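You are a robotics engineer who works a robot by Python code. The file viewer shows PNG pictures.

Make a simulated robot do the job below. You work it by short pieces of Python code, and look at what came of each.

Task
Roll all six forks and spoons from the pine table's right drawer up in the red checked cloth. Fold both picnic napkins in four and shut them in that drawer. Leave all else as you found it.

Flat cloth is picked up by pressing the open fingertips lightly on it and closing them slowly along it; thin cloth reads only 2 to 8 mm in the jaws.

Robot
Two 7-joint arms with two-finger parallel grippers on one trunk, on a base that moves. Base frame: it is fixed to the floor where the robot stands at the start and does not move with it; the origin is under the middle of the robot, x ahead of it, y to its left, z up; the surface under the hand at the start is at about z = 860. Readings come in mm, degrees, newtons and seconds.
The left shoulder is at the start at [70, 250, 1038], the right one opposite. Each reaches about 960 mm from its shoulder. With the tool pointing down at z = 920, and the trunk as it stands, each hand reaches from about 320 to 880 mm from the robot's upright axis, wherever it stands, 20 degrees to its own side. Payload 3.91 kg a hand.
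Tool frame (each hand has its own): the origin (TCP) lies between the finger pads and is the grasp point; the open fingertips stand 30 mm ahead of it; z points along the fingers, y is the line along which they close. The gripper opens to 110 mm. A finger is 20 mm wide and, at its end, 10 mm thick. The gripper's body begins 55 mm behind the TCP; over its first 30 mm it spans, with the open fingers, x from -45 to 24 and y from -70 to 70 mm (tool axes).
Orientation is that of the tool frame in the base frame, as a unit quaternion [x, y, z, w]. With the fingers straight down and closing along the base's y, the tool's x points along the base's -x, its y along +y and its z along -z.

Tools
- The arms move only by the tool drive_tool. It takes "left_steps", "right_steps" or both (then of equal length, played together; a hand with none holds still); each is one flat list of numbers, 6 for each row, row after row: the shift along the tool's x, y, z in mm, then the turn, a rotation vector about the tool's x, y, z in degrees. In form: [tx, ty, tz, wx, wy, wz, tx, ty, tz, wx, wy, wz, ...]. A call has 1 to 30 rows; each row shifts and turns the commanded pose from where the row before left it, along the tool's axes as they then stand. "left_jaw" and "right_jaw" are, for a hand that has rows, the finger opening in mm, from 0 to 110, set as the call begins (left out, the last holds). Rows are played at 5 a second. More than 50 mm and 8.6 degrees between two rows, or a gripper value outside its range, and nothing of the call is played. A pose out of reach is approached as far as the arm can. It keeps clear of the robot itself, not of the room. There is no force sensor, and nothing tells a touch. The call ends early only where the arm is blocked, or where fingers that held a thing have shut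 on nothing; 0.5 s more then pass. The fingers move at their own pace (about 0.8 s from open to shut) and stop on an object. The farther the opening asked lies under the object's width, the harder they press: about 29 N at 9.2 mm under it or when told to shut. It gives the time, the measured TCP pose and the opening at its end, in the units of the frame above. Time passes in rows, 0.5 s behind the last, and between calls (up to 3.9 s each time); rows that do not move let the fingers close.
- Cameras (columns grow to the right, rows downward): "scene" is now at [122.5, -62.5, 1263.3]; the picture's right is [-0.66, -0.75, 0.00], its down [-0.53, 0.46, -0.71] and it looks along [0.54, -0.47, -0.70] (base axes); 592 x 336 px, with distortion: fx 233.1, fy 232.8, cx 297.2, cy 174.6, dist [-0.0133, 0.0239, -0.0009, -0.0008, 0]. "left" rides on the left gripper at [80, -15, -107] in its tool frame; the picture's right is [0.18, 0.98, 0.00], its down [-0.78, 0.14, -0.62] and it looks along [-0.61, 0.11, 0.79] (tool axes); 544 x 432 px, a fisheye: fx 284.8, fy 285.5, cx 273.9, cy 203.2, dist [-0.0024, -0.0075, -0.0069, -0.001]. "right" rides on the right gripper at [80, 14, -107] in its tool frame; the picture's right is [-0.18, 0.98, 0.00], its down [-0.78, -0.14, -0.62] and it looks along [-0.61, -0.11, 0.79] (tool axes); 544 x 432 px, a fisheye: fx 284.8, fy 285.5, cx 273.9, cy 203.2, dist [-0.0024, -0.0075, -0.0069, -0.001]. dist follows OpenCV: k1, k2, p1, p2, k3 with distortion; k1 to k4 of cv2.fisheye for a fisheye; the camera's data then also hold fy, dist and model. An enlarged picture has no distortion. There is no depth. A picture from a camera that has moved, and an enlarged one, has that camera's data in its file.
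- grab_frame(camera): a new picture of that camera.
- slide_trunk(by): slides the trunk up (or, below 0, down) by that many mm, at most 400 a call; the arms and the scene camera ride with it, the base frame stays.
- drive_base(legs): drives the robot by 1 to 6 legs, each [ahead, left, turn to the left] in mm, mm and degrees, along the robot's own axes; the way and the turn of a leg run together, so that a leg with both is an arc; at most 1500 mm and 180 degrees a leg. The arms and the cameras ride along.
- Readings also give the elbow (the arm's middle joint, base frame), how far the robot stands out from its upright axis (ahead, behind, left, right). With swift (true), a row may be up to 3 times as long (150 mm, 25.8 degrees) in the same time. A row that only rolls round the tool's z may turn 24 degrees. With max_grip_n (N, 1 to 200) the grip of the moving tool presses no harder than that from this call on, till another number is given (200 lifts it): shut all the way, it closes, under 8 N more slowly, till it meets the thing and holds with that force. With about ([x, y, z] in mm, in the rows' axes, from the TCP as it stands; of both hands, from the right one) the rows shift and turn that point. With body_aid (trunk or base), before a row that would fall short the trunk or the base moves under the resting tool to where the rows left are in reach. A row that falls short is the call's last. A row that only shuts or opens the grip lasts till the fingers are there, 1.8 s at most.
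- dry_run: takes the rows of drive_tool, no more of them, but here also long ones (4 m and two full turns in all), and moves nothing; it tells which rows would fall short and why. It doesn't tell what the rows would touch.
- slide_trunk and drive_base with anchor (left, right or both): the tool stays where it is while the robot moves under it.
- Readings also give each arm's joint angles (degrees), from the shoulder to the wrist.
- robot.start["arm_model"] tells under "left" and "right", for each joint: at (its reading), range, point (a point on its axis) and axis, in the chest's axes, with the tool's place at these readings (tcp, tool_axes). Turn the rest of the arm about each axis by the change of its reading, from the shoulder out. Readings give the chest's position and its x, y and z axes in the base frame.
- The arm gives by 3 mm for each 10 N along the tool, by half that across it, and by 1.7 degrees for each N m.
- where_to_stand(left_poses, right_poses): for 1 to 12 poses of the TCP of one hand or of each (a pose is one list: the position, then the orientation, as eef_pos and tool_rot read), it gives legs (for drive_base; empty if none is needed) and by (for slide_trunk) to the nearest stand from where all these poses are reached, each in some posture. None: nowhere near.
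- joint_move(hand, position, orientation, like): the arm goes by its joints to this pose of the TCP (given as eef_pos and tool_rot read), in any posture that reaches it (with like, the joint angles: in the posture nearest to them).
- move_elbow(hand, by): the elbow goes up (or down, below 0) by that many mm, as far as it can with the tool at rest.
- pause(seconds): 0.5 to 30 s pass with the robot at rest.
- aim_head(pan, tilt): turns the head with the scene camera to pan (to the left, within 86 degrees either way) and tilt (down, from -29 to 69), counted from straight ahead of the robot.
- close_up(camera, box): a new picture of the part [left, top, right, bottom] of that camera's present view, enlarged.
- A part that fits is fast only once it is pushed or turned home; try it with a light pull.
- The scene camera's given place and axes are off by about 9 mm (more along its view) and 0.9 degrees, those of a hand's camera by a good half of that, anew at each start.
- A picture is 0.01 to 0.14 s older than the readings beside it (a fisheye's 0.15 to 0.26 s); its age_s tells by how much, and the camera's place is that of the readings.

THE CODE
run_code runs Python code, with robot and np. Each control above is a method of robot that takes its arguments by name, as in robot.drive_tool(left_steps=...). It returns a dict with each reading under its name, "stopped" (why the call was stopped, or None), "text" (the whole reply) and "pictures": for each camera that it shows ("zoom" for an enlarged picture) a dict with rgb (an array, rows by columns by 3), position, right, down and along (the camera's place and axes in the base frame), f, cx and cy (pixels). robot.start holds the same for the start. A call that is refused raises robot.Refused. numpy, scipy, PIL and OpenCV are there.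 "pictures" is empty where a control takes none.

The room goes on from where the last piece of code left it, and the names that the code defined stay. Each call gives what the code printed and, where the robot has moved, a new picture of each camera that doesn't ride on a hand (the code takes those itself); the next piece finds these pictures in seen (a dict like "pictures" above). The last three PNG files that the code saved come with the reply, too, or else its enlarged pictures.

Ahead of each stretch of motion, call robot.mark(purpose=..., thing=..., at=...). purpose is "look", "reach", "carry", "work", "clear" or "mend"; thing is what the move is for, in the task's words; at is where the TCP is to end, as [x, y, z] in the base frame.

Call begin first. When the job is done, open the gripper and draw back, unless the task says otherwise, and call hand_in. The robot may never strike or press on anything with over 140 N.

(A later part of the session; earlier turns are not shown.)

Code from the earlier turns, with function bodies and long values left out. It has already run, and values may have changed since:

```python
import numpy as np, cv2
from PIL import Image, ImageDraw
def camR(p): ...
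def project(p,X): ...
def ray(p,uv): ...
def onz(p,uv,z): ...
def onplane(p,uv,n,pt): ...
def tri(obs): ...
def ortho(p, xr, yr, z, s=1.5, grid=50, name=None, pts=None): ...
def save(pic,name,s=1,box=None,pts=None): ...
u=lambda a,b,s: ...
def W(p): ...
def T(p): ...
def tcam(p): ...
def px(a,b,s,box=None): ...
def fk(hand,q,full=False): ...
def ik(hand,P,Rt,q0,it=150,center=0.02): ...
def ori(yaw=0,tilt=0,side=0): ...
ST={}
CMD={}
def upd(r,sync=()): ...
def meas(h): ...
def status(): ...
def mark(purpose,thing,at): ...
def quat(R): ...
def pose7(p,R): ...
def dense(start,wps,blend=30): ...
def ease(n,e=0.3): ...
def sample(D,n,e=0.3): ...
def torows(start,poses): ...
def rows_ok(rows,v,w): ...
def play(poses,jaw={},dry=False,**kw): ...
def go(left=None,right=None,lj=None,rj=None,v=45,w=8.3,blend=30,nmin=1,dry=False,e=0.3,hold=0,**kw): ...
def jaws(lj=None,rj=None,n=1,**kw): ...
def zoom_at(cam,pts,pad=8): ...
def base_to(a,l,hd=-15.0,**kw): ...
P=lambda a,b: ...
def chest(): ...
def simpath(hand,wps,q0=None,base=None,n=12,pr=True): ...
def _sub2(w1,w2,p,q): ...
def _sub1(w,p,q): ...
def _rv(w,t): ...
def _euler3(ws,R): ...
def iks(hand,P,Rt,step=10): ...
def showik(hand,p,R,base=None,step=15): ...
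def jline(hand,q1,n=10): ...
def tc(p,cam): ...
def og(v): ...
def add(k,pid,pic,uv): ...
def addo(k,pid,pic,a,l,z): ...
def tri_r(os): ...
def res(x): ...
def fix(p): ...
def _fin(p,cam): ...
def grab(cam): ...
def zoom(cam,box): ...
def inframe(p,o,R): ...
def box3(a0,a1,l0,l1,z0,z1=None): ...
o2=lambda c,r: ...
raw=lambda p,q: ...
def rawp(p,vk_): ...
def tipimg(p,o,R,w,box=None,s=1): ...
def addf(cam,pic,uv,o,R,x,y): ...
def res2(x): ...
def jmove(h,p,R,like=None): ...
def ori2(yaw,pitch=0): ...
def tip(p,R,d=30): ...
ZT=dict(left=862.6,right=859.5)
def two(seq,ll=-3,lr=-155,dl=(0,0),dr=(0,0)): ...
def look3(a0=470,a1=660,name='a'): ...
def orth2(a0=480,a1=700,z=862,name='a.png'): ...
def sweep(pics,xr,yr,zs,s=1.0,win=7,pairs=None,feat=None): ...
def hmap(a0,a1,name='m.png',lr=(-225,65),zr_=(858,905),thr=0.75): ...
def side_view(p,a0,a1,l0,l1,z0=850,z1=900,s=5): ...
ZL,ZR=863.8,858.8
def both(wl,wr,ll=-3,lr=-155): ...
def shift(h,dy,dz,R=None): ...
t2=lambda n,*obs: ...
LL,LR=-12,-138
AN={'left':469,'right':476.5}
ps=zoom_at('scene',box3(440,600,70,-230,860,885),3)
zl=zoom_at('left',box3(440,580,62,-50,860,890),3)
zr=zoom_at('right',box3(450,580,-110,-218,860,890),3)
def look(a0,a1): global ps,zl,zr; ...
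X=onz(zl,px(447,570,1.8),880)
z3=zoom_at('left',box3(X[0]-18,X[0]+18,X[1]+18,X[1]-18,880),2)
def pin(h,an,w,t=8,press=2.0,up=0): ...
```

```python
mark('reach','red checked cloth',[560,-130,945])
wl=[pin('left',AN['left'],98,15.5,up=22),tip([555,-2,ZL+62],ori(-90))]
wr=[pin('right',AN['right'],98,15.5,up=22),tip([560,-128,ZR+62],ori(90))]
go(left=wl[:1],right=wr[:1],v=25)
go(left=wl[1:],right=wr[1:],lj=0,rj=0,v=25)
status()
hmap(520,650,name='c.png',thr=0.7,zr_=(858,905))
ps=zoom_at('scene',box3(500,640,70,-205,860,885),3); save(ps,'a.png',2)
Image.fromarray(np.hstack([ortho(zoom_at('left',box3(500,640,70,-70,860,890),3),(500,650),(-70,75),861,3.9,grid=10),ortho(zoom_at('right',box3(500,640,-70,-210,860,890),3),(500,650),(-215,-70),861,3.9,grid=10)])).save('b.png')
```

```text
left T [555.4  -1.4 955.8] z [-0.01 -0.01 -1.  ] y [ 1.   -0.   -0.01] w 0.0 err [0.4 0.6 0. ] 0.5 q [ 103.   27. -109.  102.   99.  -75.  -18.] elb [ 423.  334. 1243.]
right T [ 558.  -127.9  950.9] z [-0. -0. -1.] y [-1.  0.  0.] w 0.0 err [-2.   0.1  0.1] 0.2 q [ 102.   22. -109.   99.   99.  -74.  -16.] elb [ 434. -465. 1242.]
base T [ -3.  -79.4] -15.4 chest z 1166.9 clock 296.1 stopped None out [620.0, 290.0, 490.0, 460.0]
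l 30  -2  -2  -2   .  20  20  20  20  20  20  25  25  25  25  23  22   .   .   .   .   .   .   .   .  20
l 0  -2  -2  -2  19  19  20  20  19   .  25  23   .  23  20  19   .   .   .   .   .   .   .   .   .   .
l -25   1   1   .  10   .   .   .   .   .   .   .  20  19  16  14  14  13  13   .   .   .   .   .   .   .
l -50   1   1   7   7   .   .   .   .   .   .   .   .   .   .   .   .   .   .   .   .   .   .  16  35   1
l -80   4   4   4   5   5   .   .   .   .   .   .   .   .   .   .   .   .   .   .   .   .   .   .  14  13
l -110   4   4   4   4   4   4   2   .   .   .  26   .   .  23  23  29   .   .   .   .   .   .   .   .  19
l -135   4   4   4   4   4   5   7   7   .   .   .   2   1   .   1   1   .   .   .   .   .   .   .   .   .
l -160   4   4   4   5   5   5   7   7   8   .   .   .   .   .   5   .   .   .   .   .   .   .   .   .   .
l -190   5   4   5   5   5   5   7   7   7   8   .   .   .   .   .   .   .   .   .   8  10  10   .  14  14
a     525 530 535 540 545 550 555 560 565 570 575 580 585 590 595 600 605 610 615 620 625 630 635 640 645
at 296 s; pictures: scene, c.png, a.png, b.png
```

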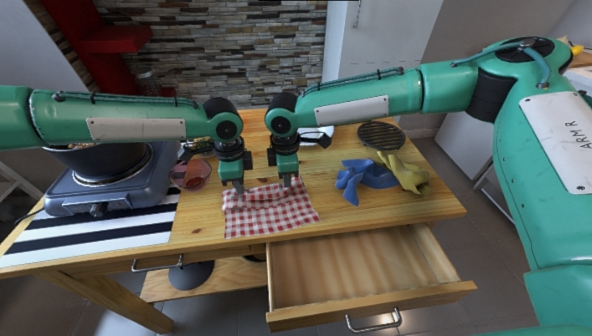

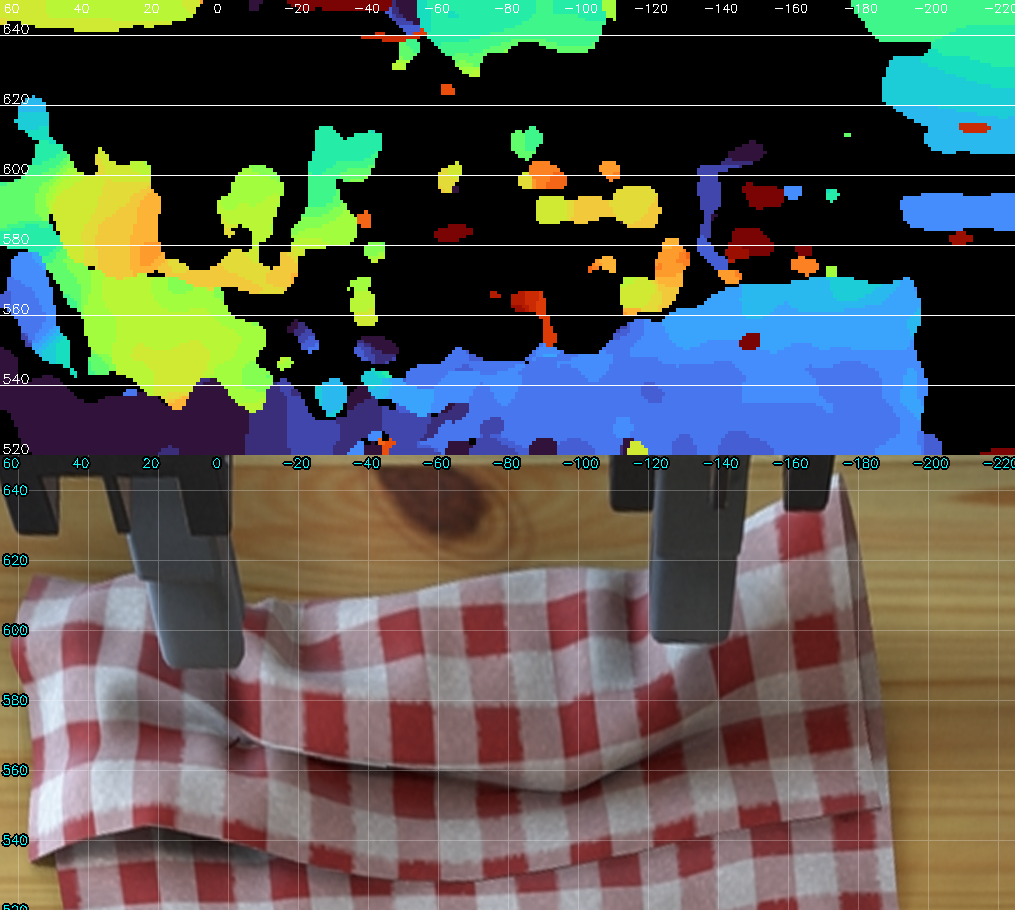

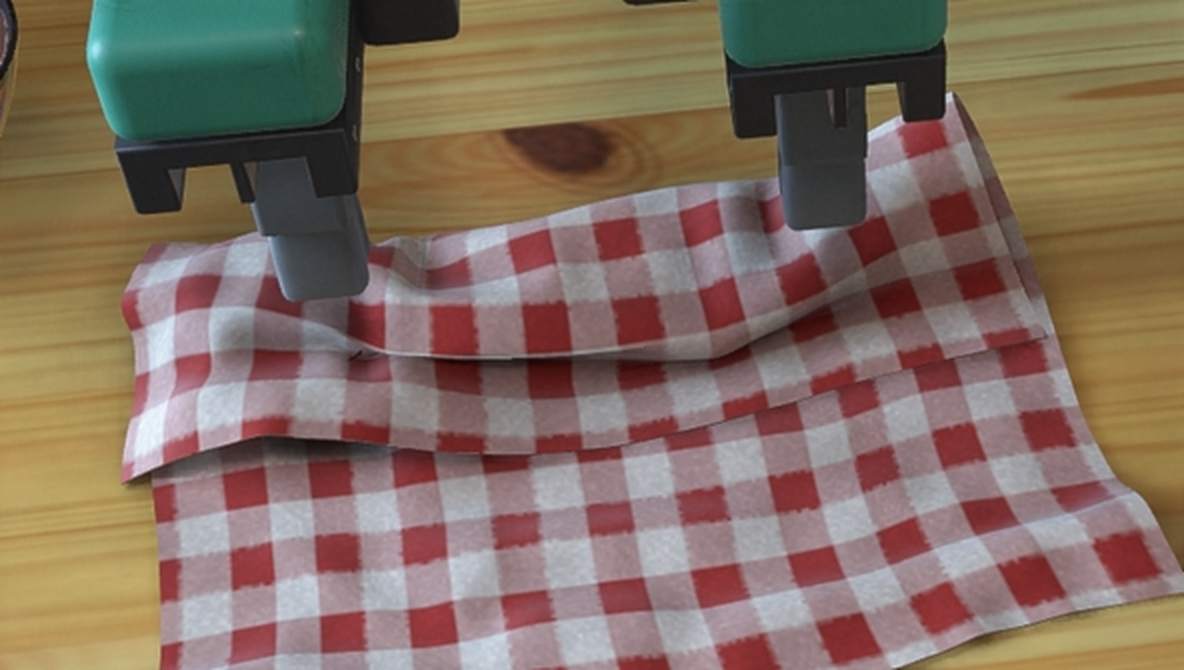

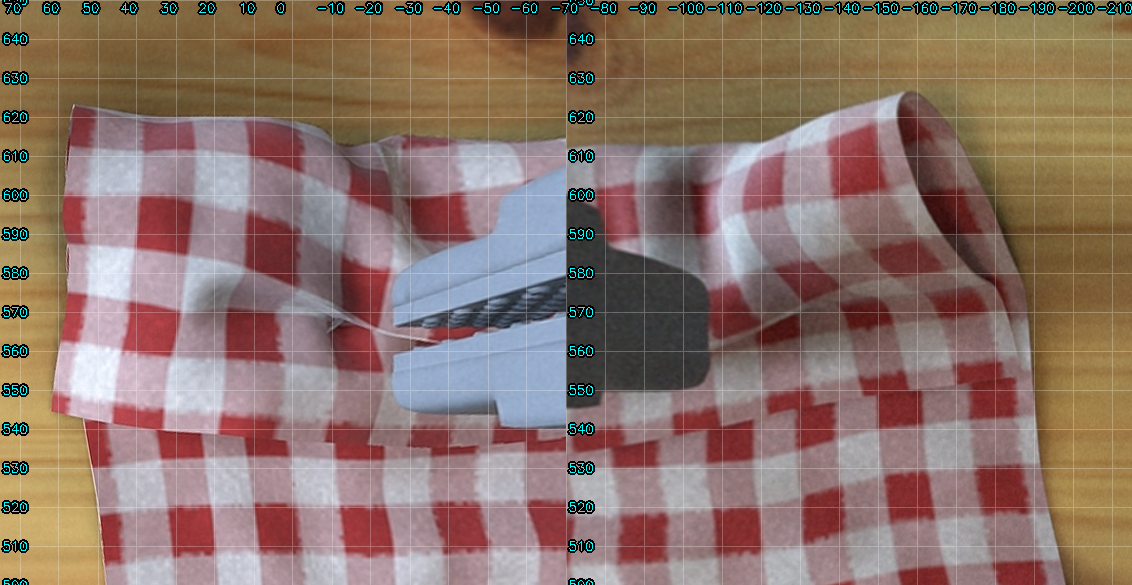

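```python
mark('work','red checked cloth',[580,-120,908])
go(left=[tip([580,0,ZL+42],ori(-90)),tip([586,0,ZL+21],ori(-90))],right=[tip([575,-120,ZR+42],ori(90)),tip([580,-120,ZR+21],ori(90))],v=15,blend=10)
status()
look(500,640)
```

```text
left T [586.5   1.4 915.9] z [-0. -0. -1.] y [ 1. -0. -0.] w 0.0 err [0.5 1.4 1.1] 0.3 q [  99.   25. -110.   96.   96.  -73.  -22.] elb [ 432.  324. 1216.]
right T [ 578.4 -119.5  909.3] z [ 0.  0. -1.] y [-1.  0.  0.] w 0.0 err [-1.6  0.5 -0.5] 0.2 q [  99.   20. -111.   94.   97.  -71.  -18.] elb [ 444. -447. 1219.]
base T [ -3.  -79.4] -15.4 chest z 1166.0 clock 297.5 stopped None out [650.0, 290.0, 480.0, 440.0]
at 298 s; pictures: scene, a.png, b.png, c.png
```

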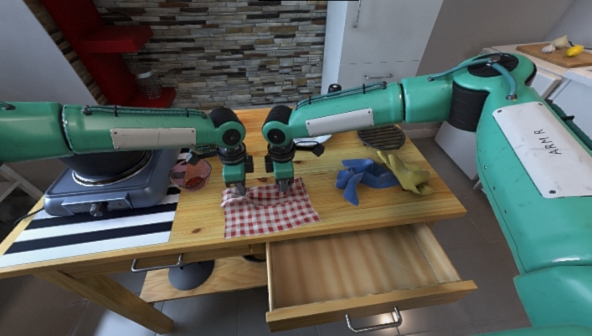

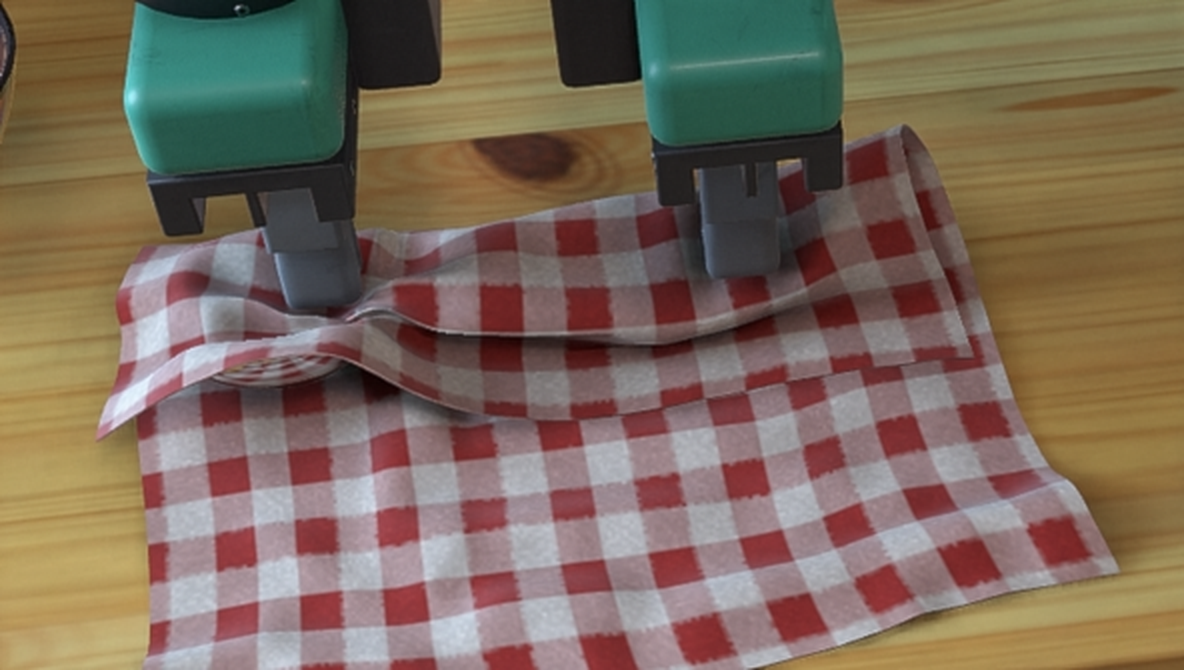

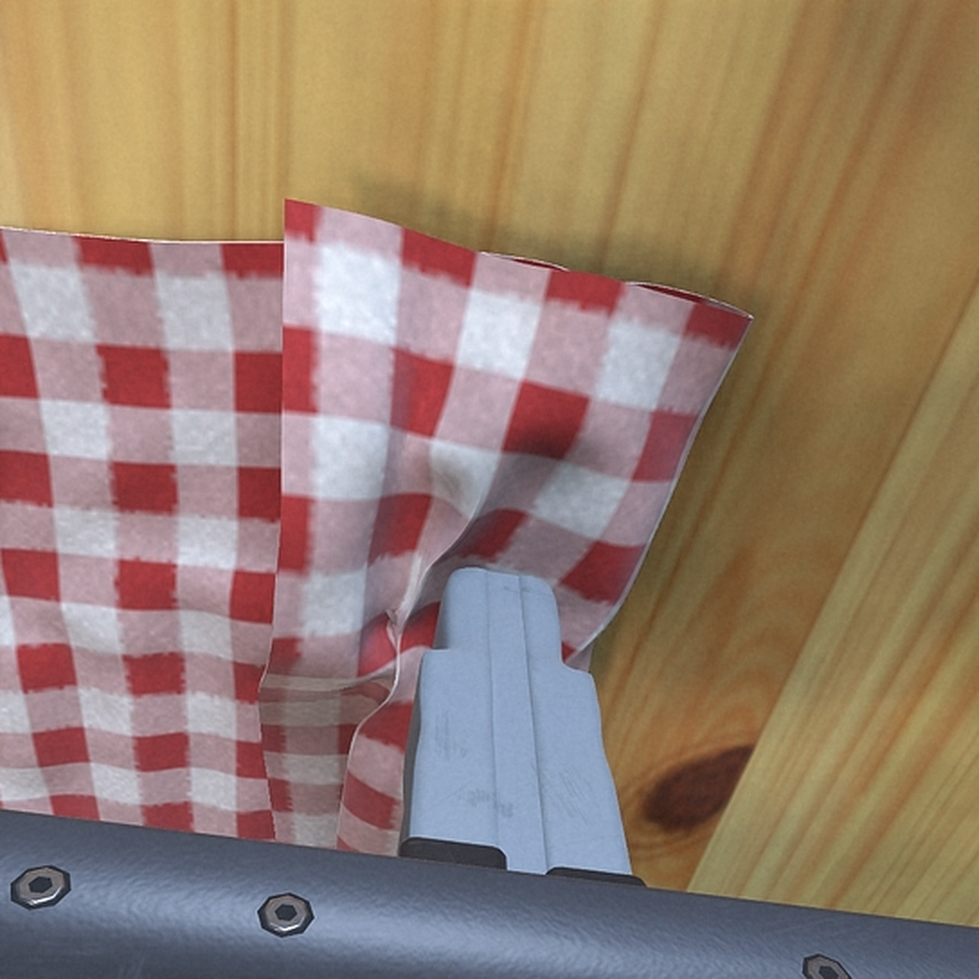

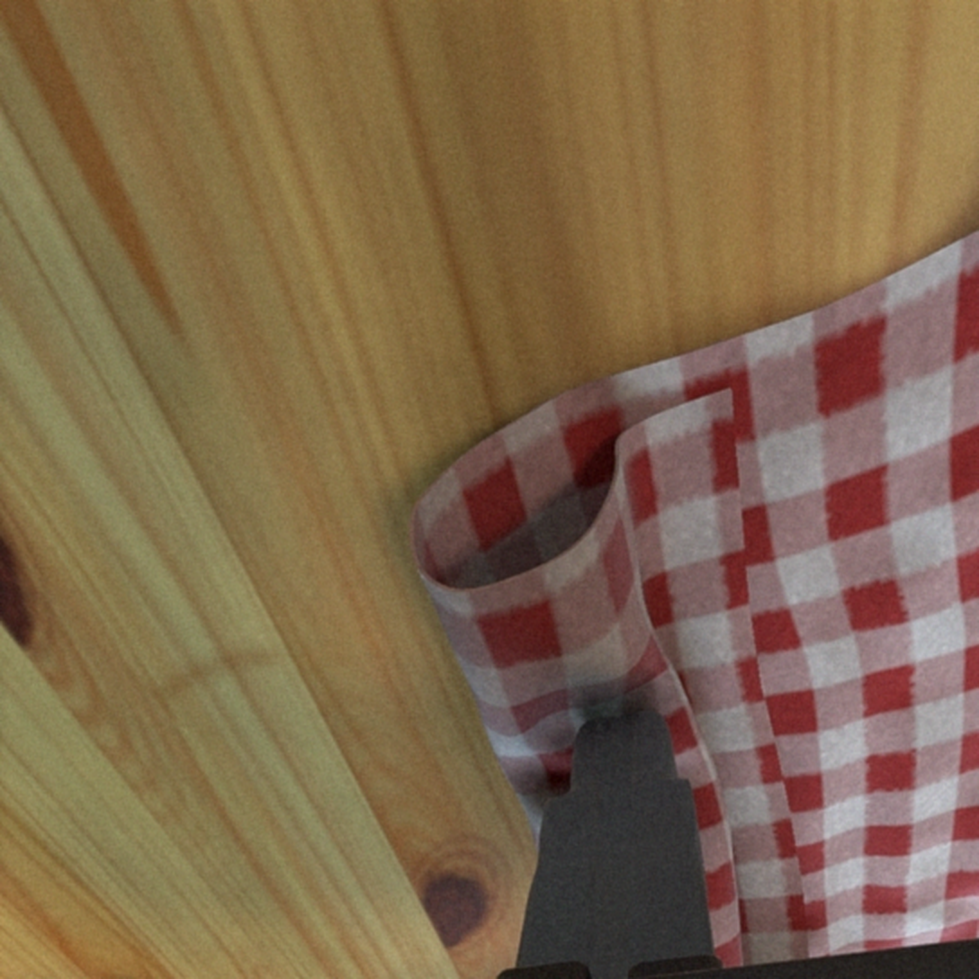

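```python
for h in (17,14,11):
    go(right=[tip([580,-120,ZR+h],ori(90))],v=10)
    e=meas('right')[0][2]-CMD['right'][0][2]; print(h,round(e,1))
    if e>0.2: break
hr=h+e-0.8 if e>0.2 else h
go(left=[tip([595,0,ZL+21.3],ori(-90))],right=[tip([602,-120,ZR+hr],ori(90))],v=6)
status()
look(500,650)
```

```text
17 -0.4
14 0.7
left T [5.951e+02 6.000e-01 9.153e+02] z [-0. -0. -1.] y [ 1.  0. -0.] w 0.0 err [0.1 0.6 0.2] 0.2 q [  98.   25. -110.   94.   97.  -73.  -23.] elb [ 434.  320. 1213.]
right T [ 600.1 -120.2  902.6] z [ 0.  0. -1.] y [-1.  0.  0.] w 0.0 err [-1.9 -0.2 -0.1] 0.2 q [  98.   19. -111.   90.   97.  -72.  -21.] elb [ 447. -440. 1209.]
base T [ -3.  -79.4] -15.4 chest z 1165.9 clock 300.5 stopped None out [660.0, 290.0, 480.0, 440.0]
at 300 s; pictures: scene, a.png, b.png, c.png
```

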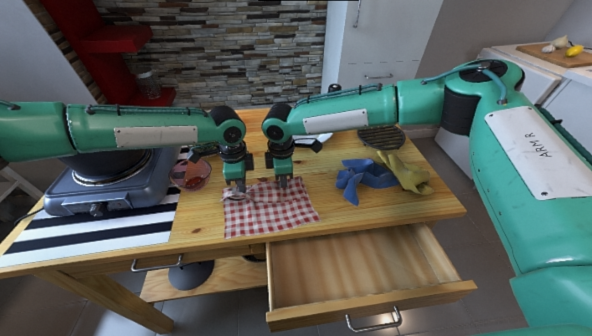

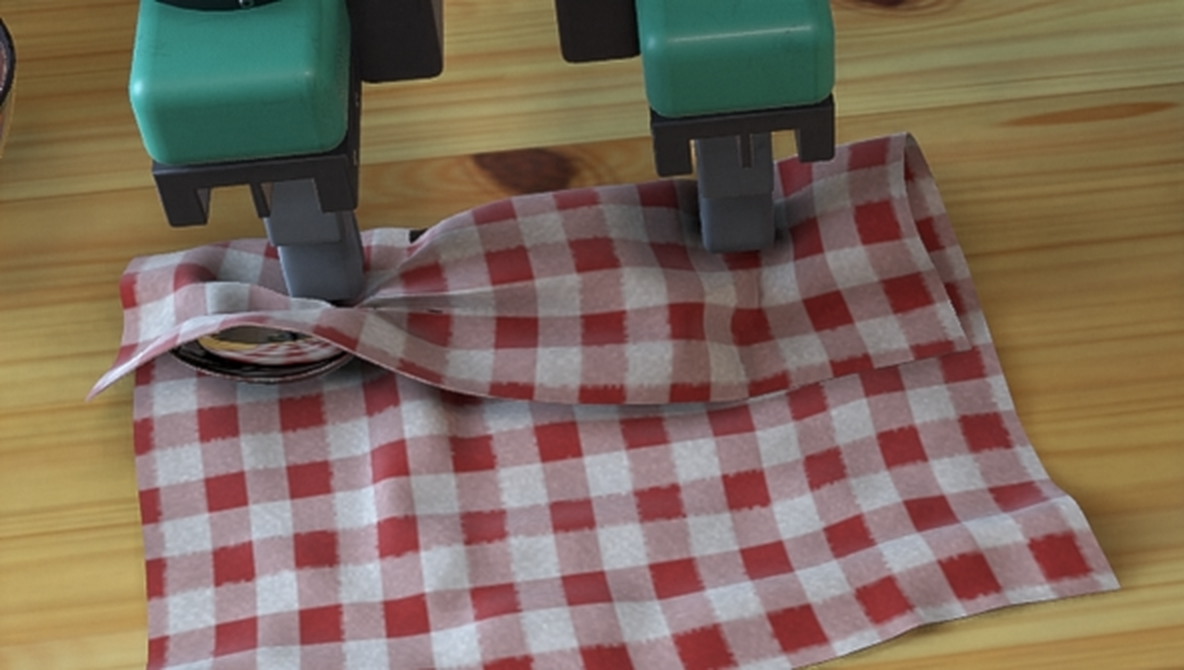

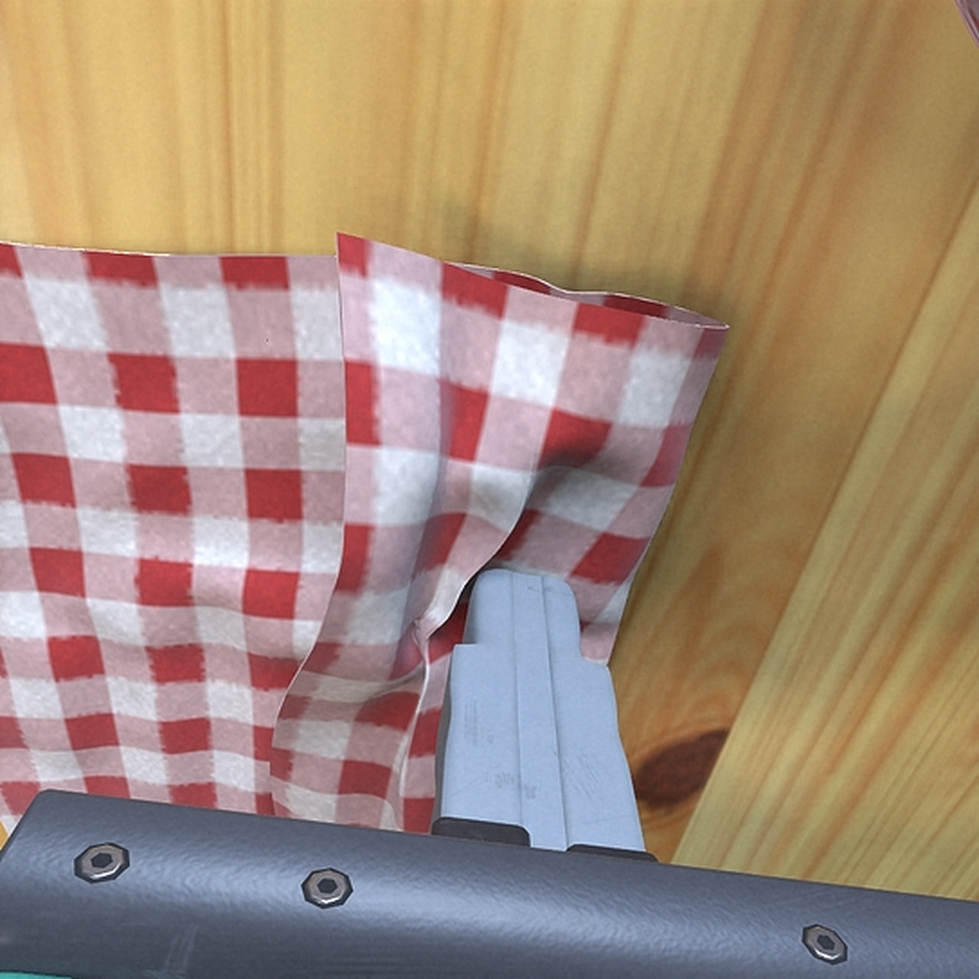

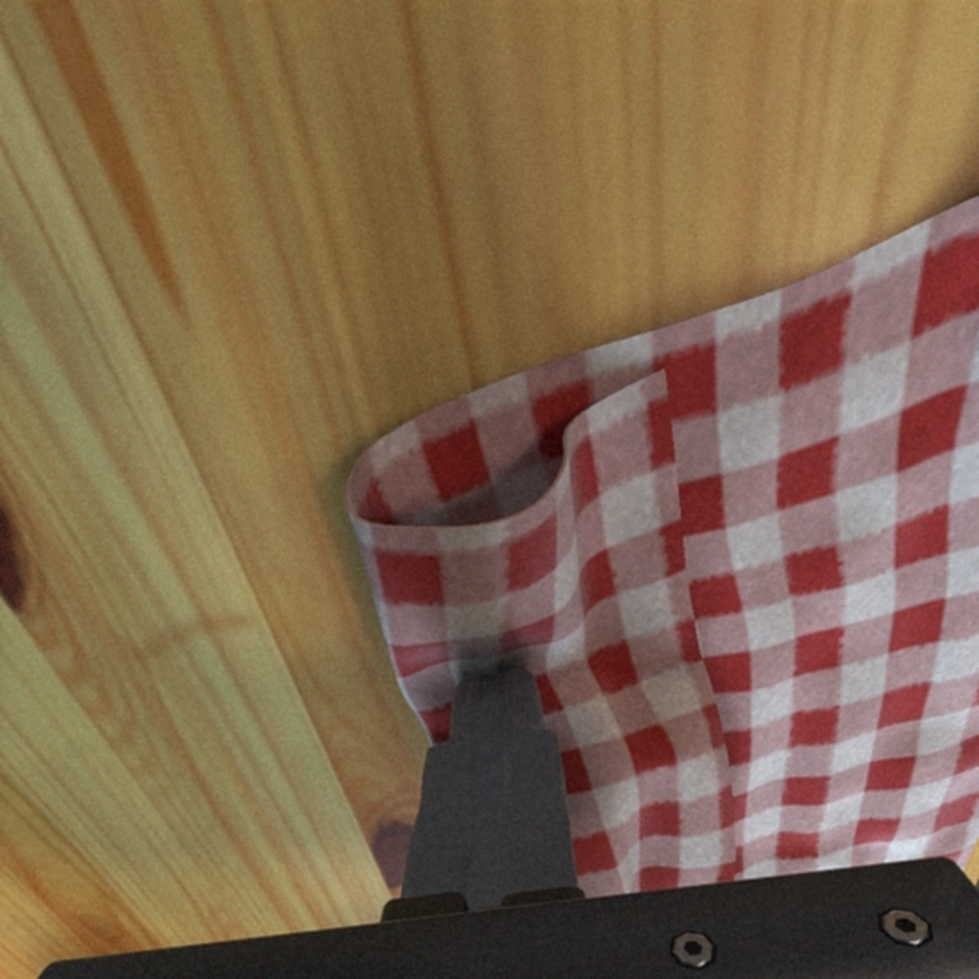

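```python
Rr=ori(90)
go(right=[tip([602,-120,ZR+34],Rr),tip([578,-118,ZR+34],Rr),tip([578,-118,ZR+13.5],Rr)],v=15,blend=8)
e=meas('right')[0][2]-CMD['right'][0][2]; print(round(e,1))
go(right=[tip([598,-118,ZR+13.0+max(e-1.2,0)],Rr)],v=6)
status()
look(500,650)
```

```text
0.1
left T [5.957e+02 9.000e-01 9.147e+02] z [-0. -0. -1.] y [ 1.  0. -0.] w 0.0 err [ 0.7  0.9 -0.4] 0.2 q [  98.   25. -110.   94.   96.  -73.  -23.] elb [ 434.  320. 1214.]
right T [ 596.6 -117.6  901.8] z [ 0.  0. -1.] y [-1.  0.  0.] w 0.0 err [-1.4  0.4  0. ] 0.2 q [  97.   18. -111.   90.   97.  -72.  -21.] elb [ 448. -440. 1209.]
base T [ -3.  -79.4] -15.4 chest z 1167.3 clock 303.5 stopped None out [660.0, 290.0, 480.0, 440.0]
at 306 s; pictures: scene, a.png, b.png, c.png
```

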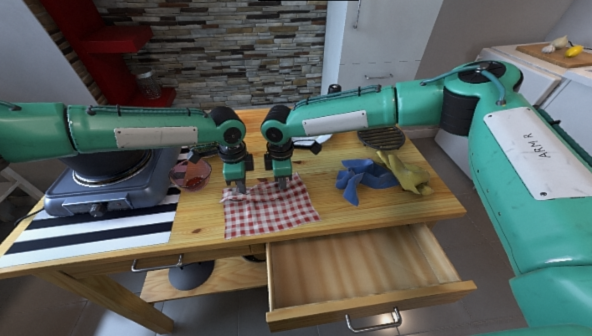

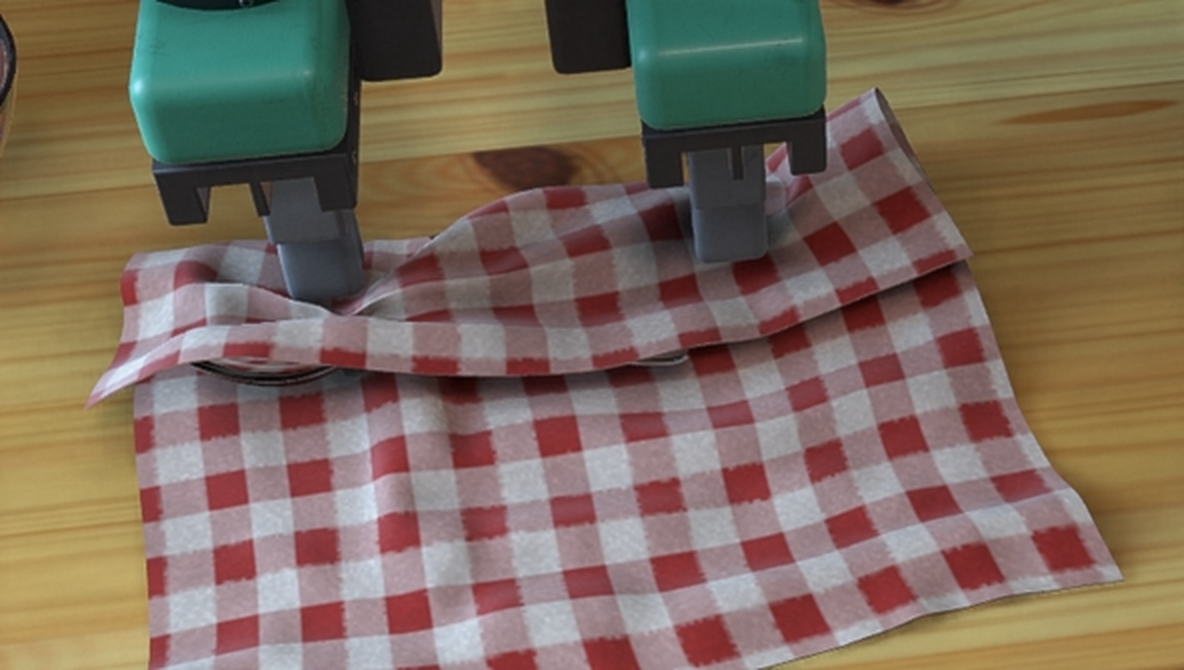

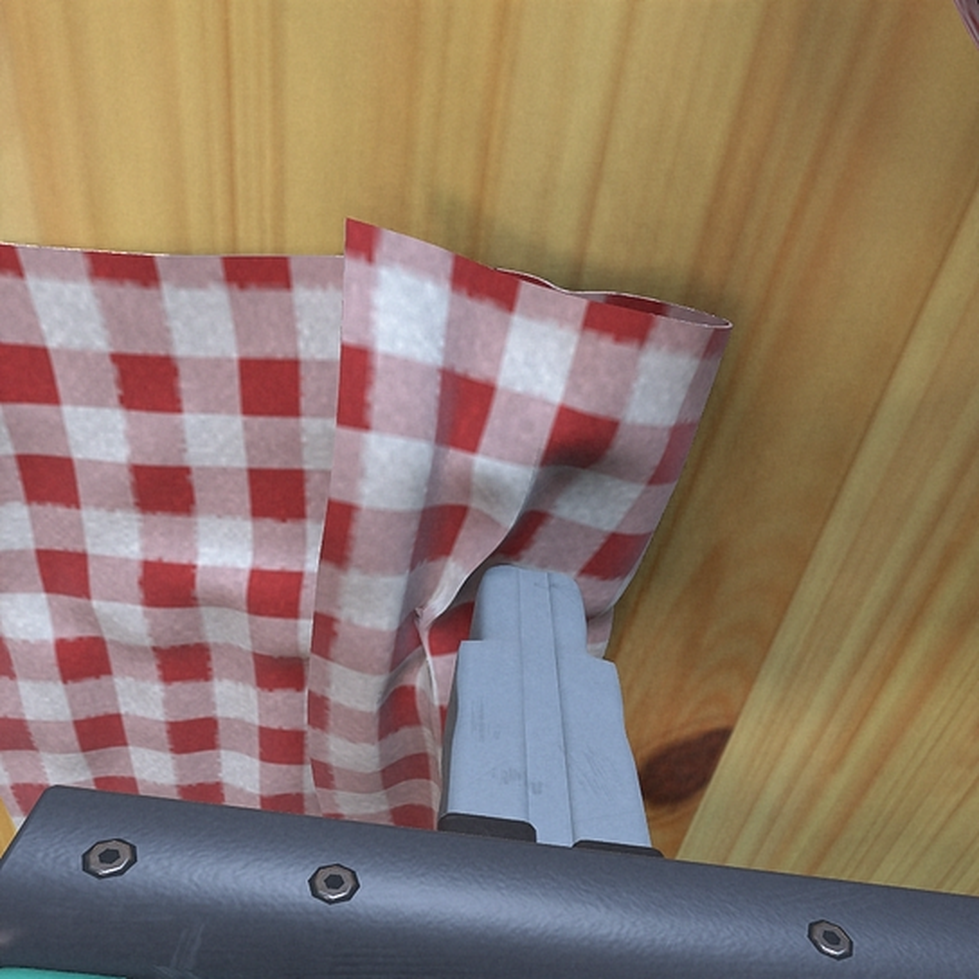

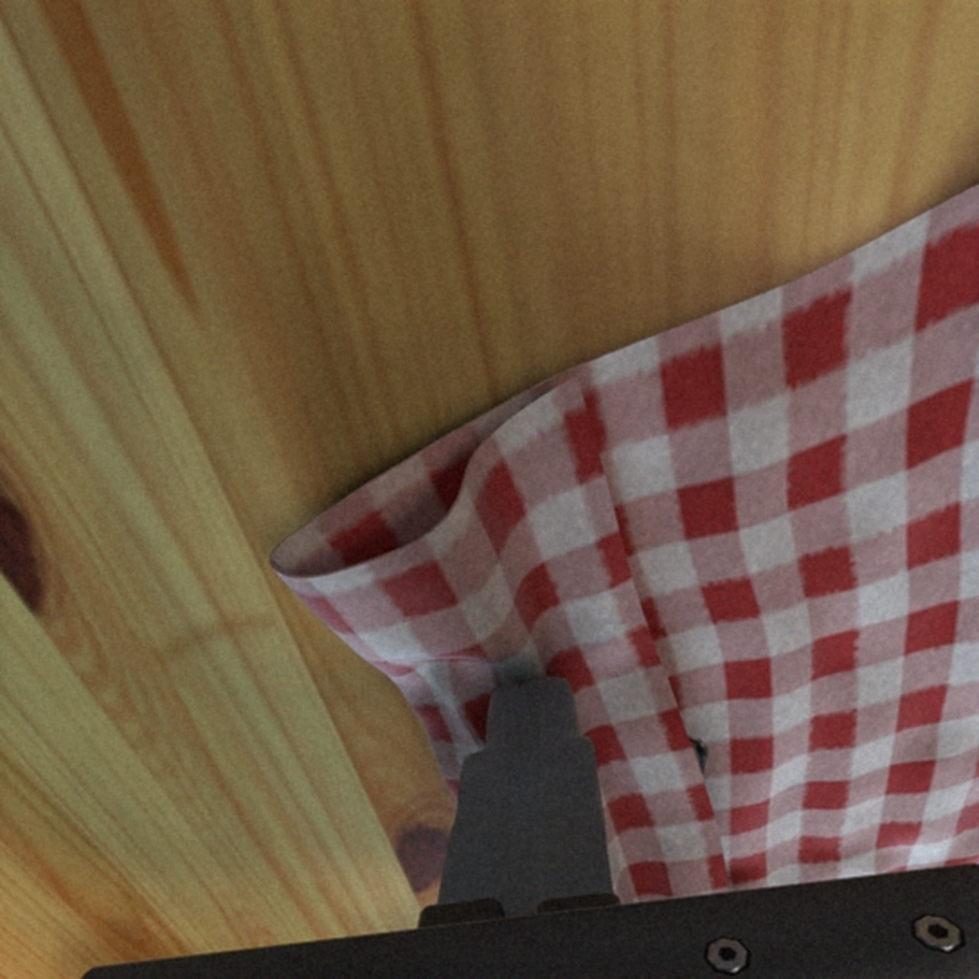

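```python
mark('reach','red checked cloth',[488,-145,888])
LL,LR=5,-145
go(left=[tip([595,0,ZL+52],ori(-90)),tip([480,LL,ZL+48],ori(-90)),tip([479,LL,ZL+25],ori(-90))],right=[tip([598,-118,ZR+52],Rr),tip([489,LR,ZR+48],Rr),tip([489,LR,ZR+25],Rr)],v=35,blend=18)
jaws(lj=35,rj=35)
status()
ps=zoom_at('scene',box3(440,650,70,-215,860,885),3); save(ps,'a.png',2)
Image.fromarray(np.hstack([ortho(zoom_at('left',box3(440,640,70,-70,860,890),3),(435,650),(-70,75),860,3.9,grid=10),ortho(zoom_at('right',box3(440,640,-70,-215,860,890),3),(435,650),(-215,-70),860,3.9,grid=10)])).save('b.png')
zl=zoom_at('left',box3(530,630,62,-60,860,890),3);zr=zoom_at('right',box3(530,640,-80,-200,860,890),3)
Image.fromarray(np.hstack([zl['rgb'],zr['rgb']])).save('c.png')
```

```text
left T [479.9   5.7 919.1] z [-0. -0. -1.] y [ 1.  0. -0.] w 35.0 err [0.9 0.7 0.3] 0.3 q [ 102.   30. -112.  116.   92.  -71.   -6.] elb [ 417.  352. 1230.]
right T [ 486.8 -144.9  913.7] z [-0. -0. -1.] y [-1.  0.  0.] w 35.0 err [-2.2  0.1 -0.1] 0.2 q [ 102.   26. -113.  112.   93.  -70.   -6.] elb [ 426. -489. 1232.]
base T [ -3.  -79.4] -15.4 chest z 1165.9 clock 308.0 stopped None out [550.0, 290.0, 510.0, 480.0]
at 308 s; pictures: scene, a.png, b.png, c.png
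```

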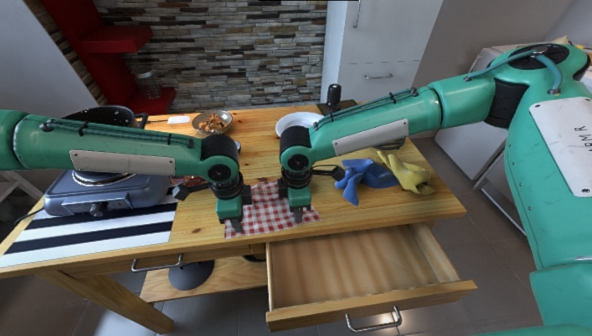

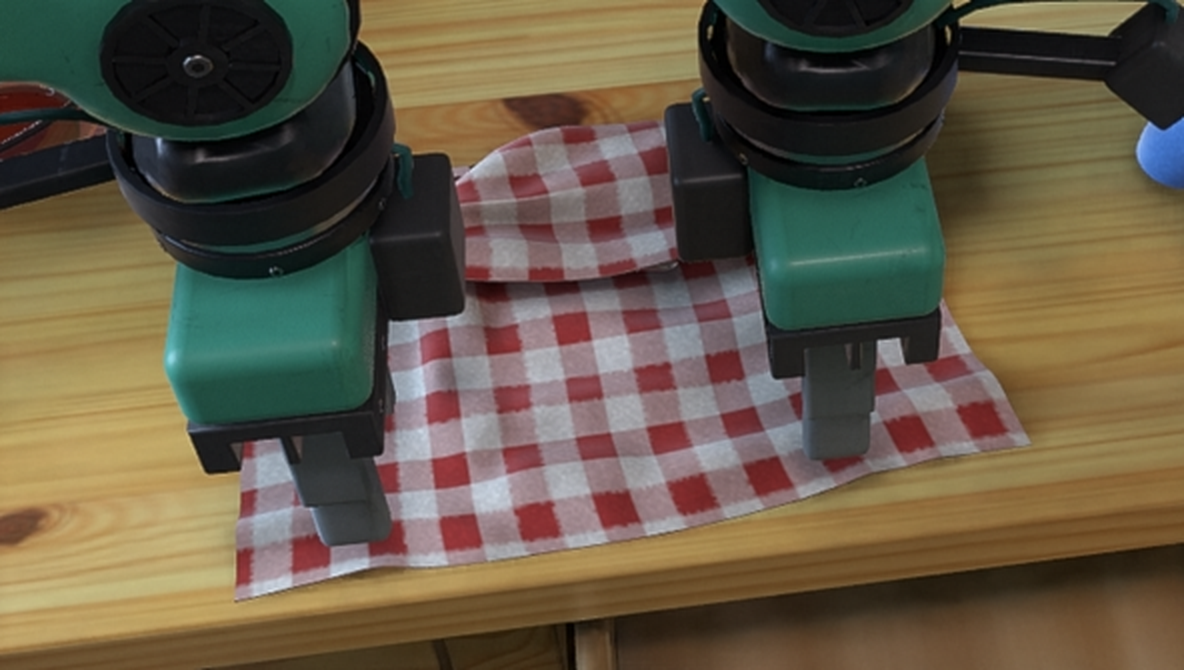

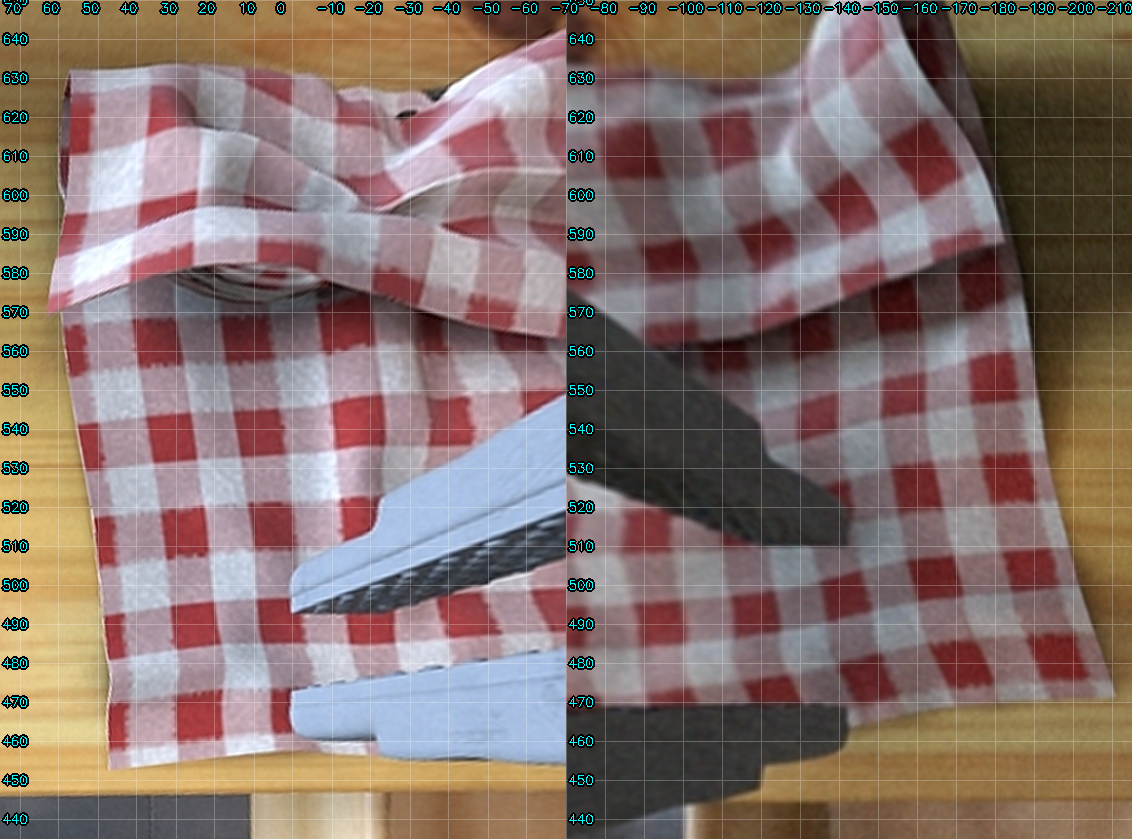

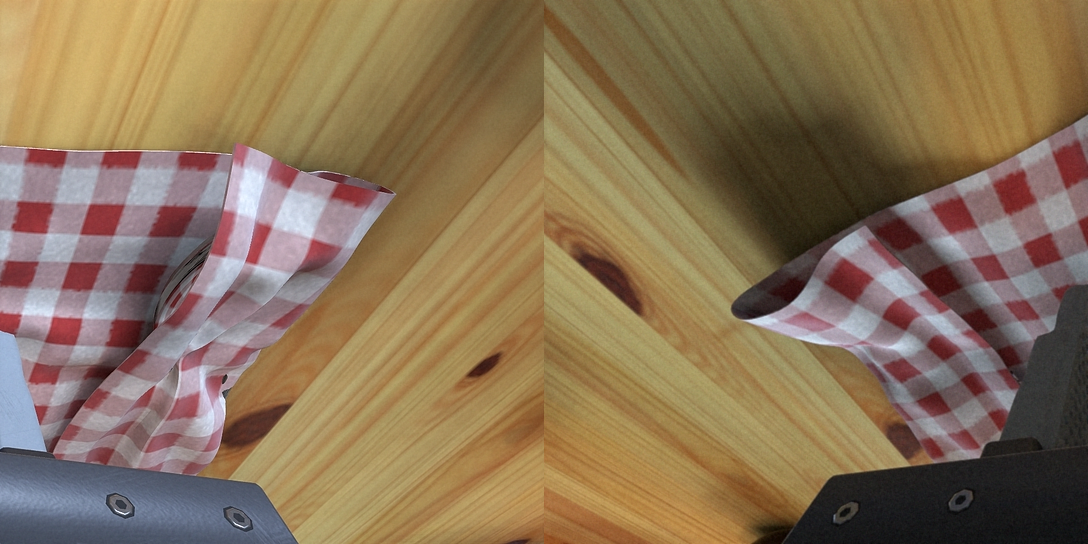

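```python
mark('reach','red checked cloth',[490,-145,887])
go(left=[tip([480.5,LL,861],ori(-90))],right=[tip([491.5,LR,857.6],Rr)],v=15)
status()
jaws(lj=0,rj=0,max_grip_n=7)
status()
look(440,630)
```

```text
left T [481.3   6.  893.1] z [-0. -0. -1.] y [ 1.  0. -0.] w 35.0 err [0.8 1.  2.1] 0.2 q [  99.   29. -114.  114.   89.  -69.   -6.] elb [ 421.  349. 1215.]
right T [ 489.2 -144.5  889.1] z [-0. -0. -1.] y [-1.  0.  0.] w 34.9 err [-2.3  0.5  1.5] 0.2 q [  99.   25. -114.  111.   91.  -68.   -6.] elb [ 431. -484. 1220.]
base T [ -3.  -79.4] -15.4 chest z 1169.6 clock 308.9 stopped None out [550.0, 290.0, 510.0, 480.0]
left T [481.2   5.6 893.1] z [-0. -0. -1.] y [ 1. -0. -0.] w 6.9 err [0.7 0.6 2.1] 0.3 q [  99.   29. -113.  114.   89.  -69.   -6.] elb [ 421.  349. 1215.]
right T [ 489.7 -144.6  889.1] z [-0.  0. -1.] y [-1. -0.  0.] w 4.8 err [-1.8  0.4  1.5] 0.2 q [  99.   25. -114.  111.   90.  -68.   -6.] elb [ 430. -485. 1219.]
base T [ -3.  -79.4] -15.4 chest z 1169.1 clock 311.5 stopped None out [550.0, 290.0, 510.0, 480.0]
at 312 s; pictures: scene, a.png, b.png, c.png
```

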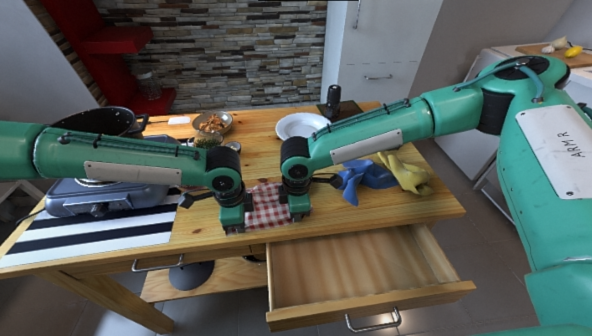

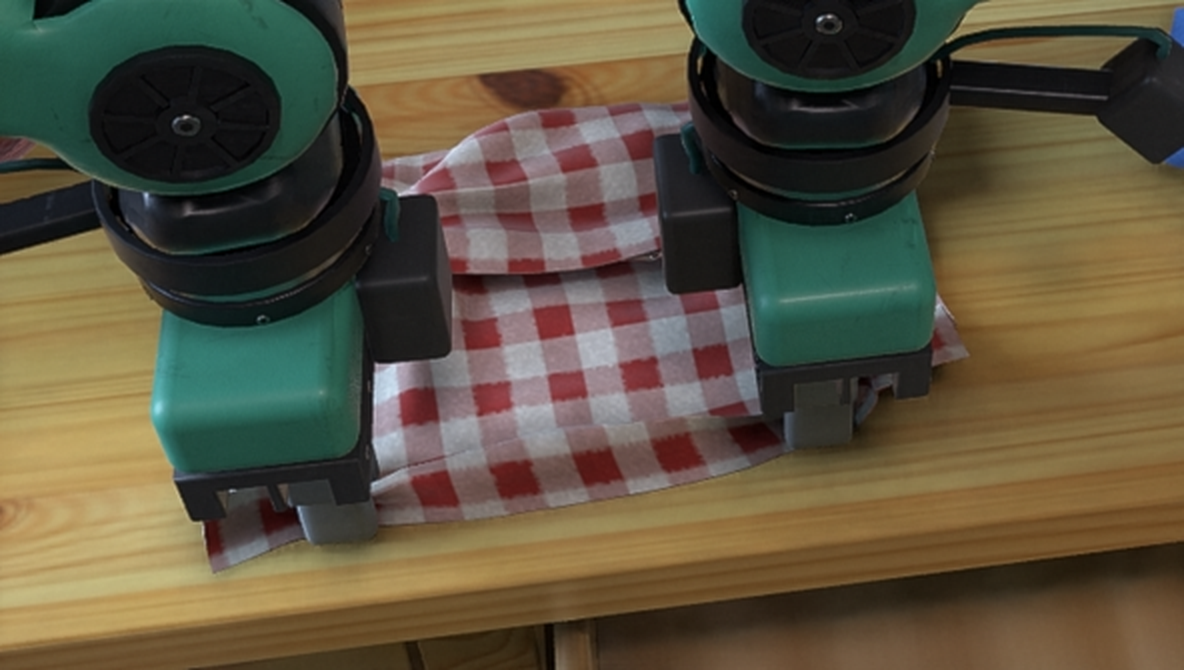

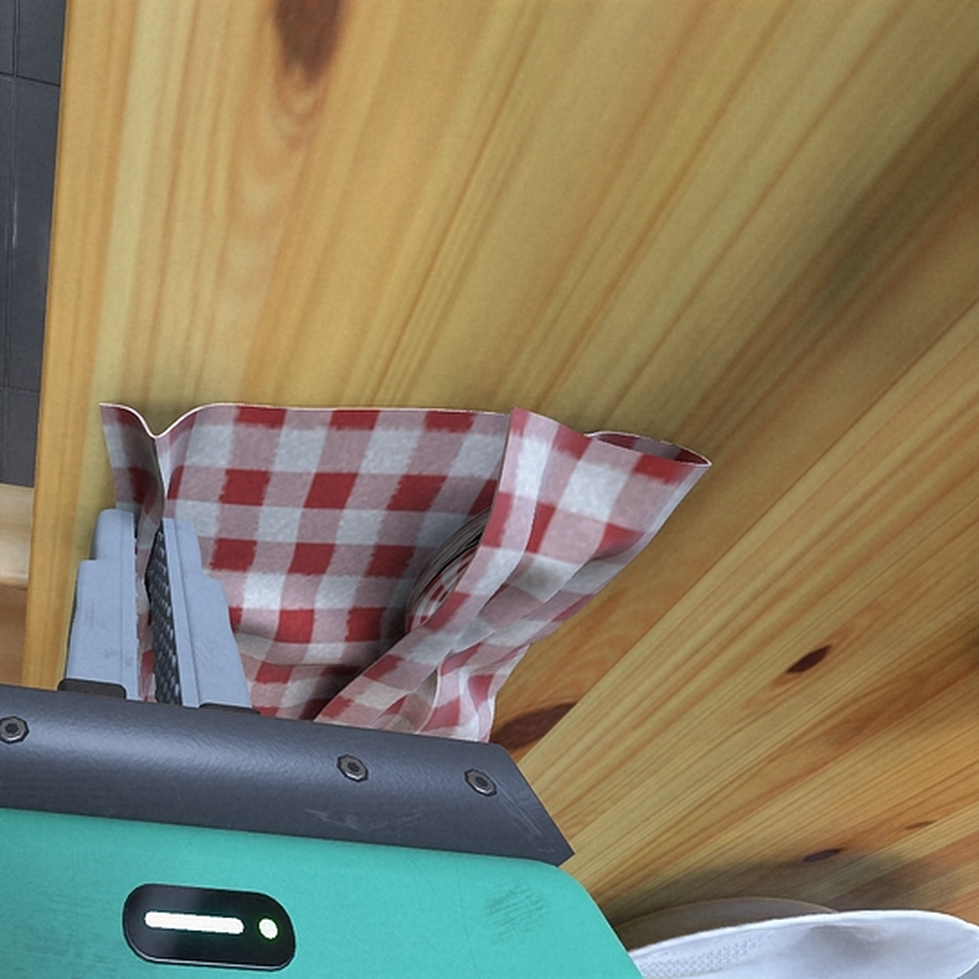

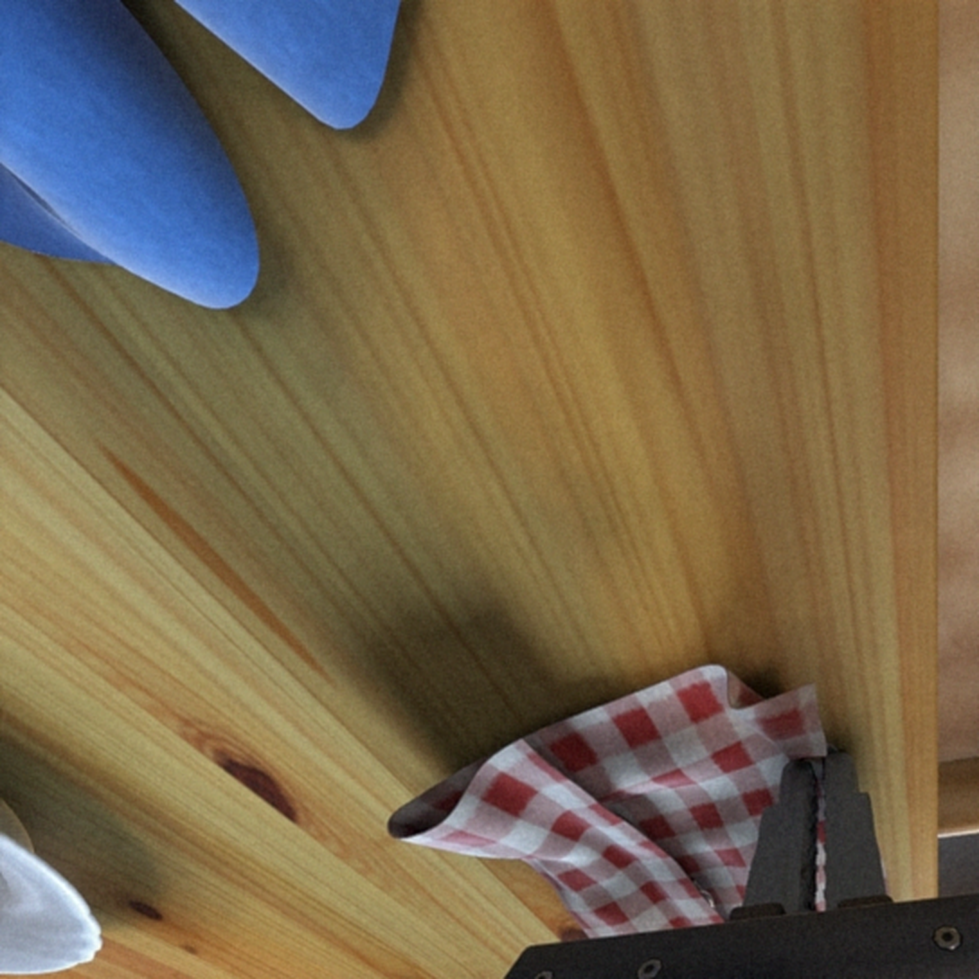

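```python
jaws(lj=0,rj=0,max_grip_n=20)
print(ST['left_width'],ST['right_width'])
assert ST['left_width']>0.8 and ST['right_width']>0.8
ZL,ZR=863.2,859.2
mark('work','red checked cloth',[560,-145,955])
wp=both([(486,20,-3),(505,51,-10),(531,68,-17),(553,72,-22)],[(496,20,-3),(513,48,-10),(537,65,-17),(558,69,-22)],ll=LL,lr=LR)
wp2=both([(578,64,-28),(593,48,-33),(598,36,-36)],[(582,61,-28),(597,46,-33),(603,34,-36)],ll=LL,lr=LR)
r=go(left=wp['left']+wp2['left'],right=wp['right']+wp2['right'],v=14,w=5,blend=12,dry=True)
assert 'every row' in r['text']
go(**wp,v=13,w=5,blend=12)
status()
look(500,630)
```

```text
6.2 2.9
DRY every row is in reach
left T [565.8   5.5 962.6] z [-0.38  0.   -0.93] y [ 0.93 -0.   -0.38] w 6.2 err [ 1.6  0.5 -0.4] 0.2 q [  98.   24. -106.   86.  117.  -89.  -31.] elb [ 437.  312. 1215.]
right T [ 567.9 -144.7  955.6] z [-0.37  0.   -0.93] y [-0.93  0.    0.37] w 1.9 err [-1.3  0.3 -0.4] 0.2 q [  98.   21. -106.   84.  118.  -88.  -31.] elb [ 443. -454. 1213.]
base T [ -3.  -79.4] -15.4 chest z 1167.4 clock 315.3 stopped None out [710.0, 290.0, 470.0, 450.0]
at 316 s; pictures: scene, a.png, b.png, c.png
```

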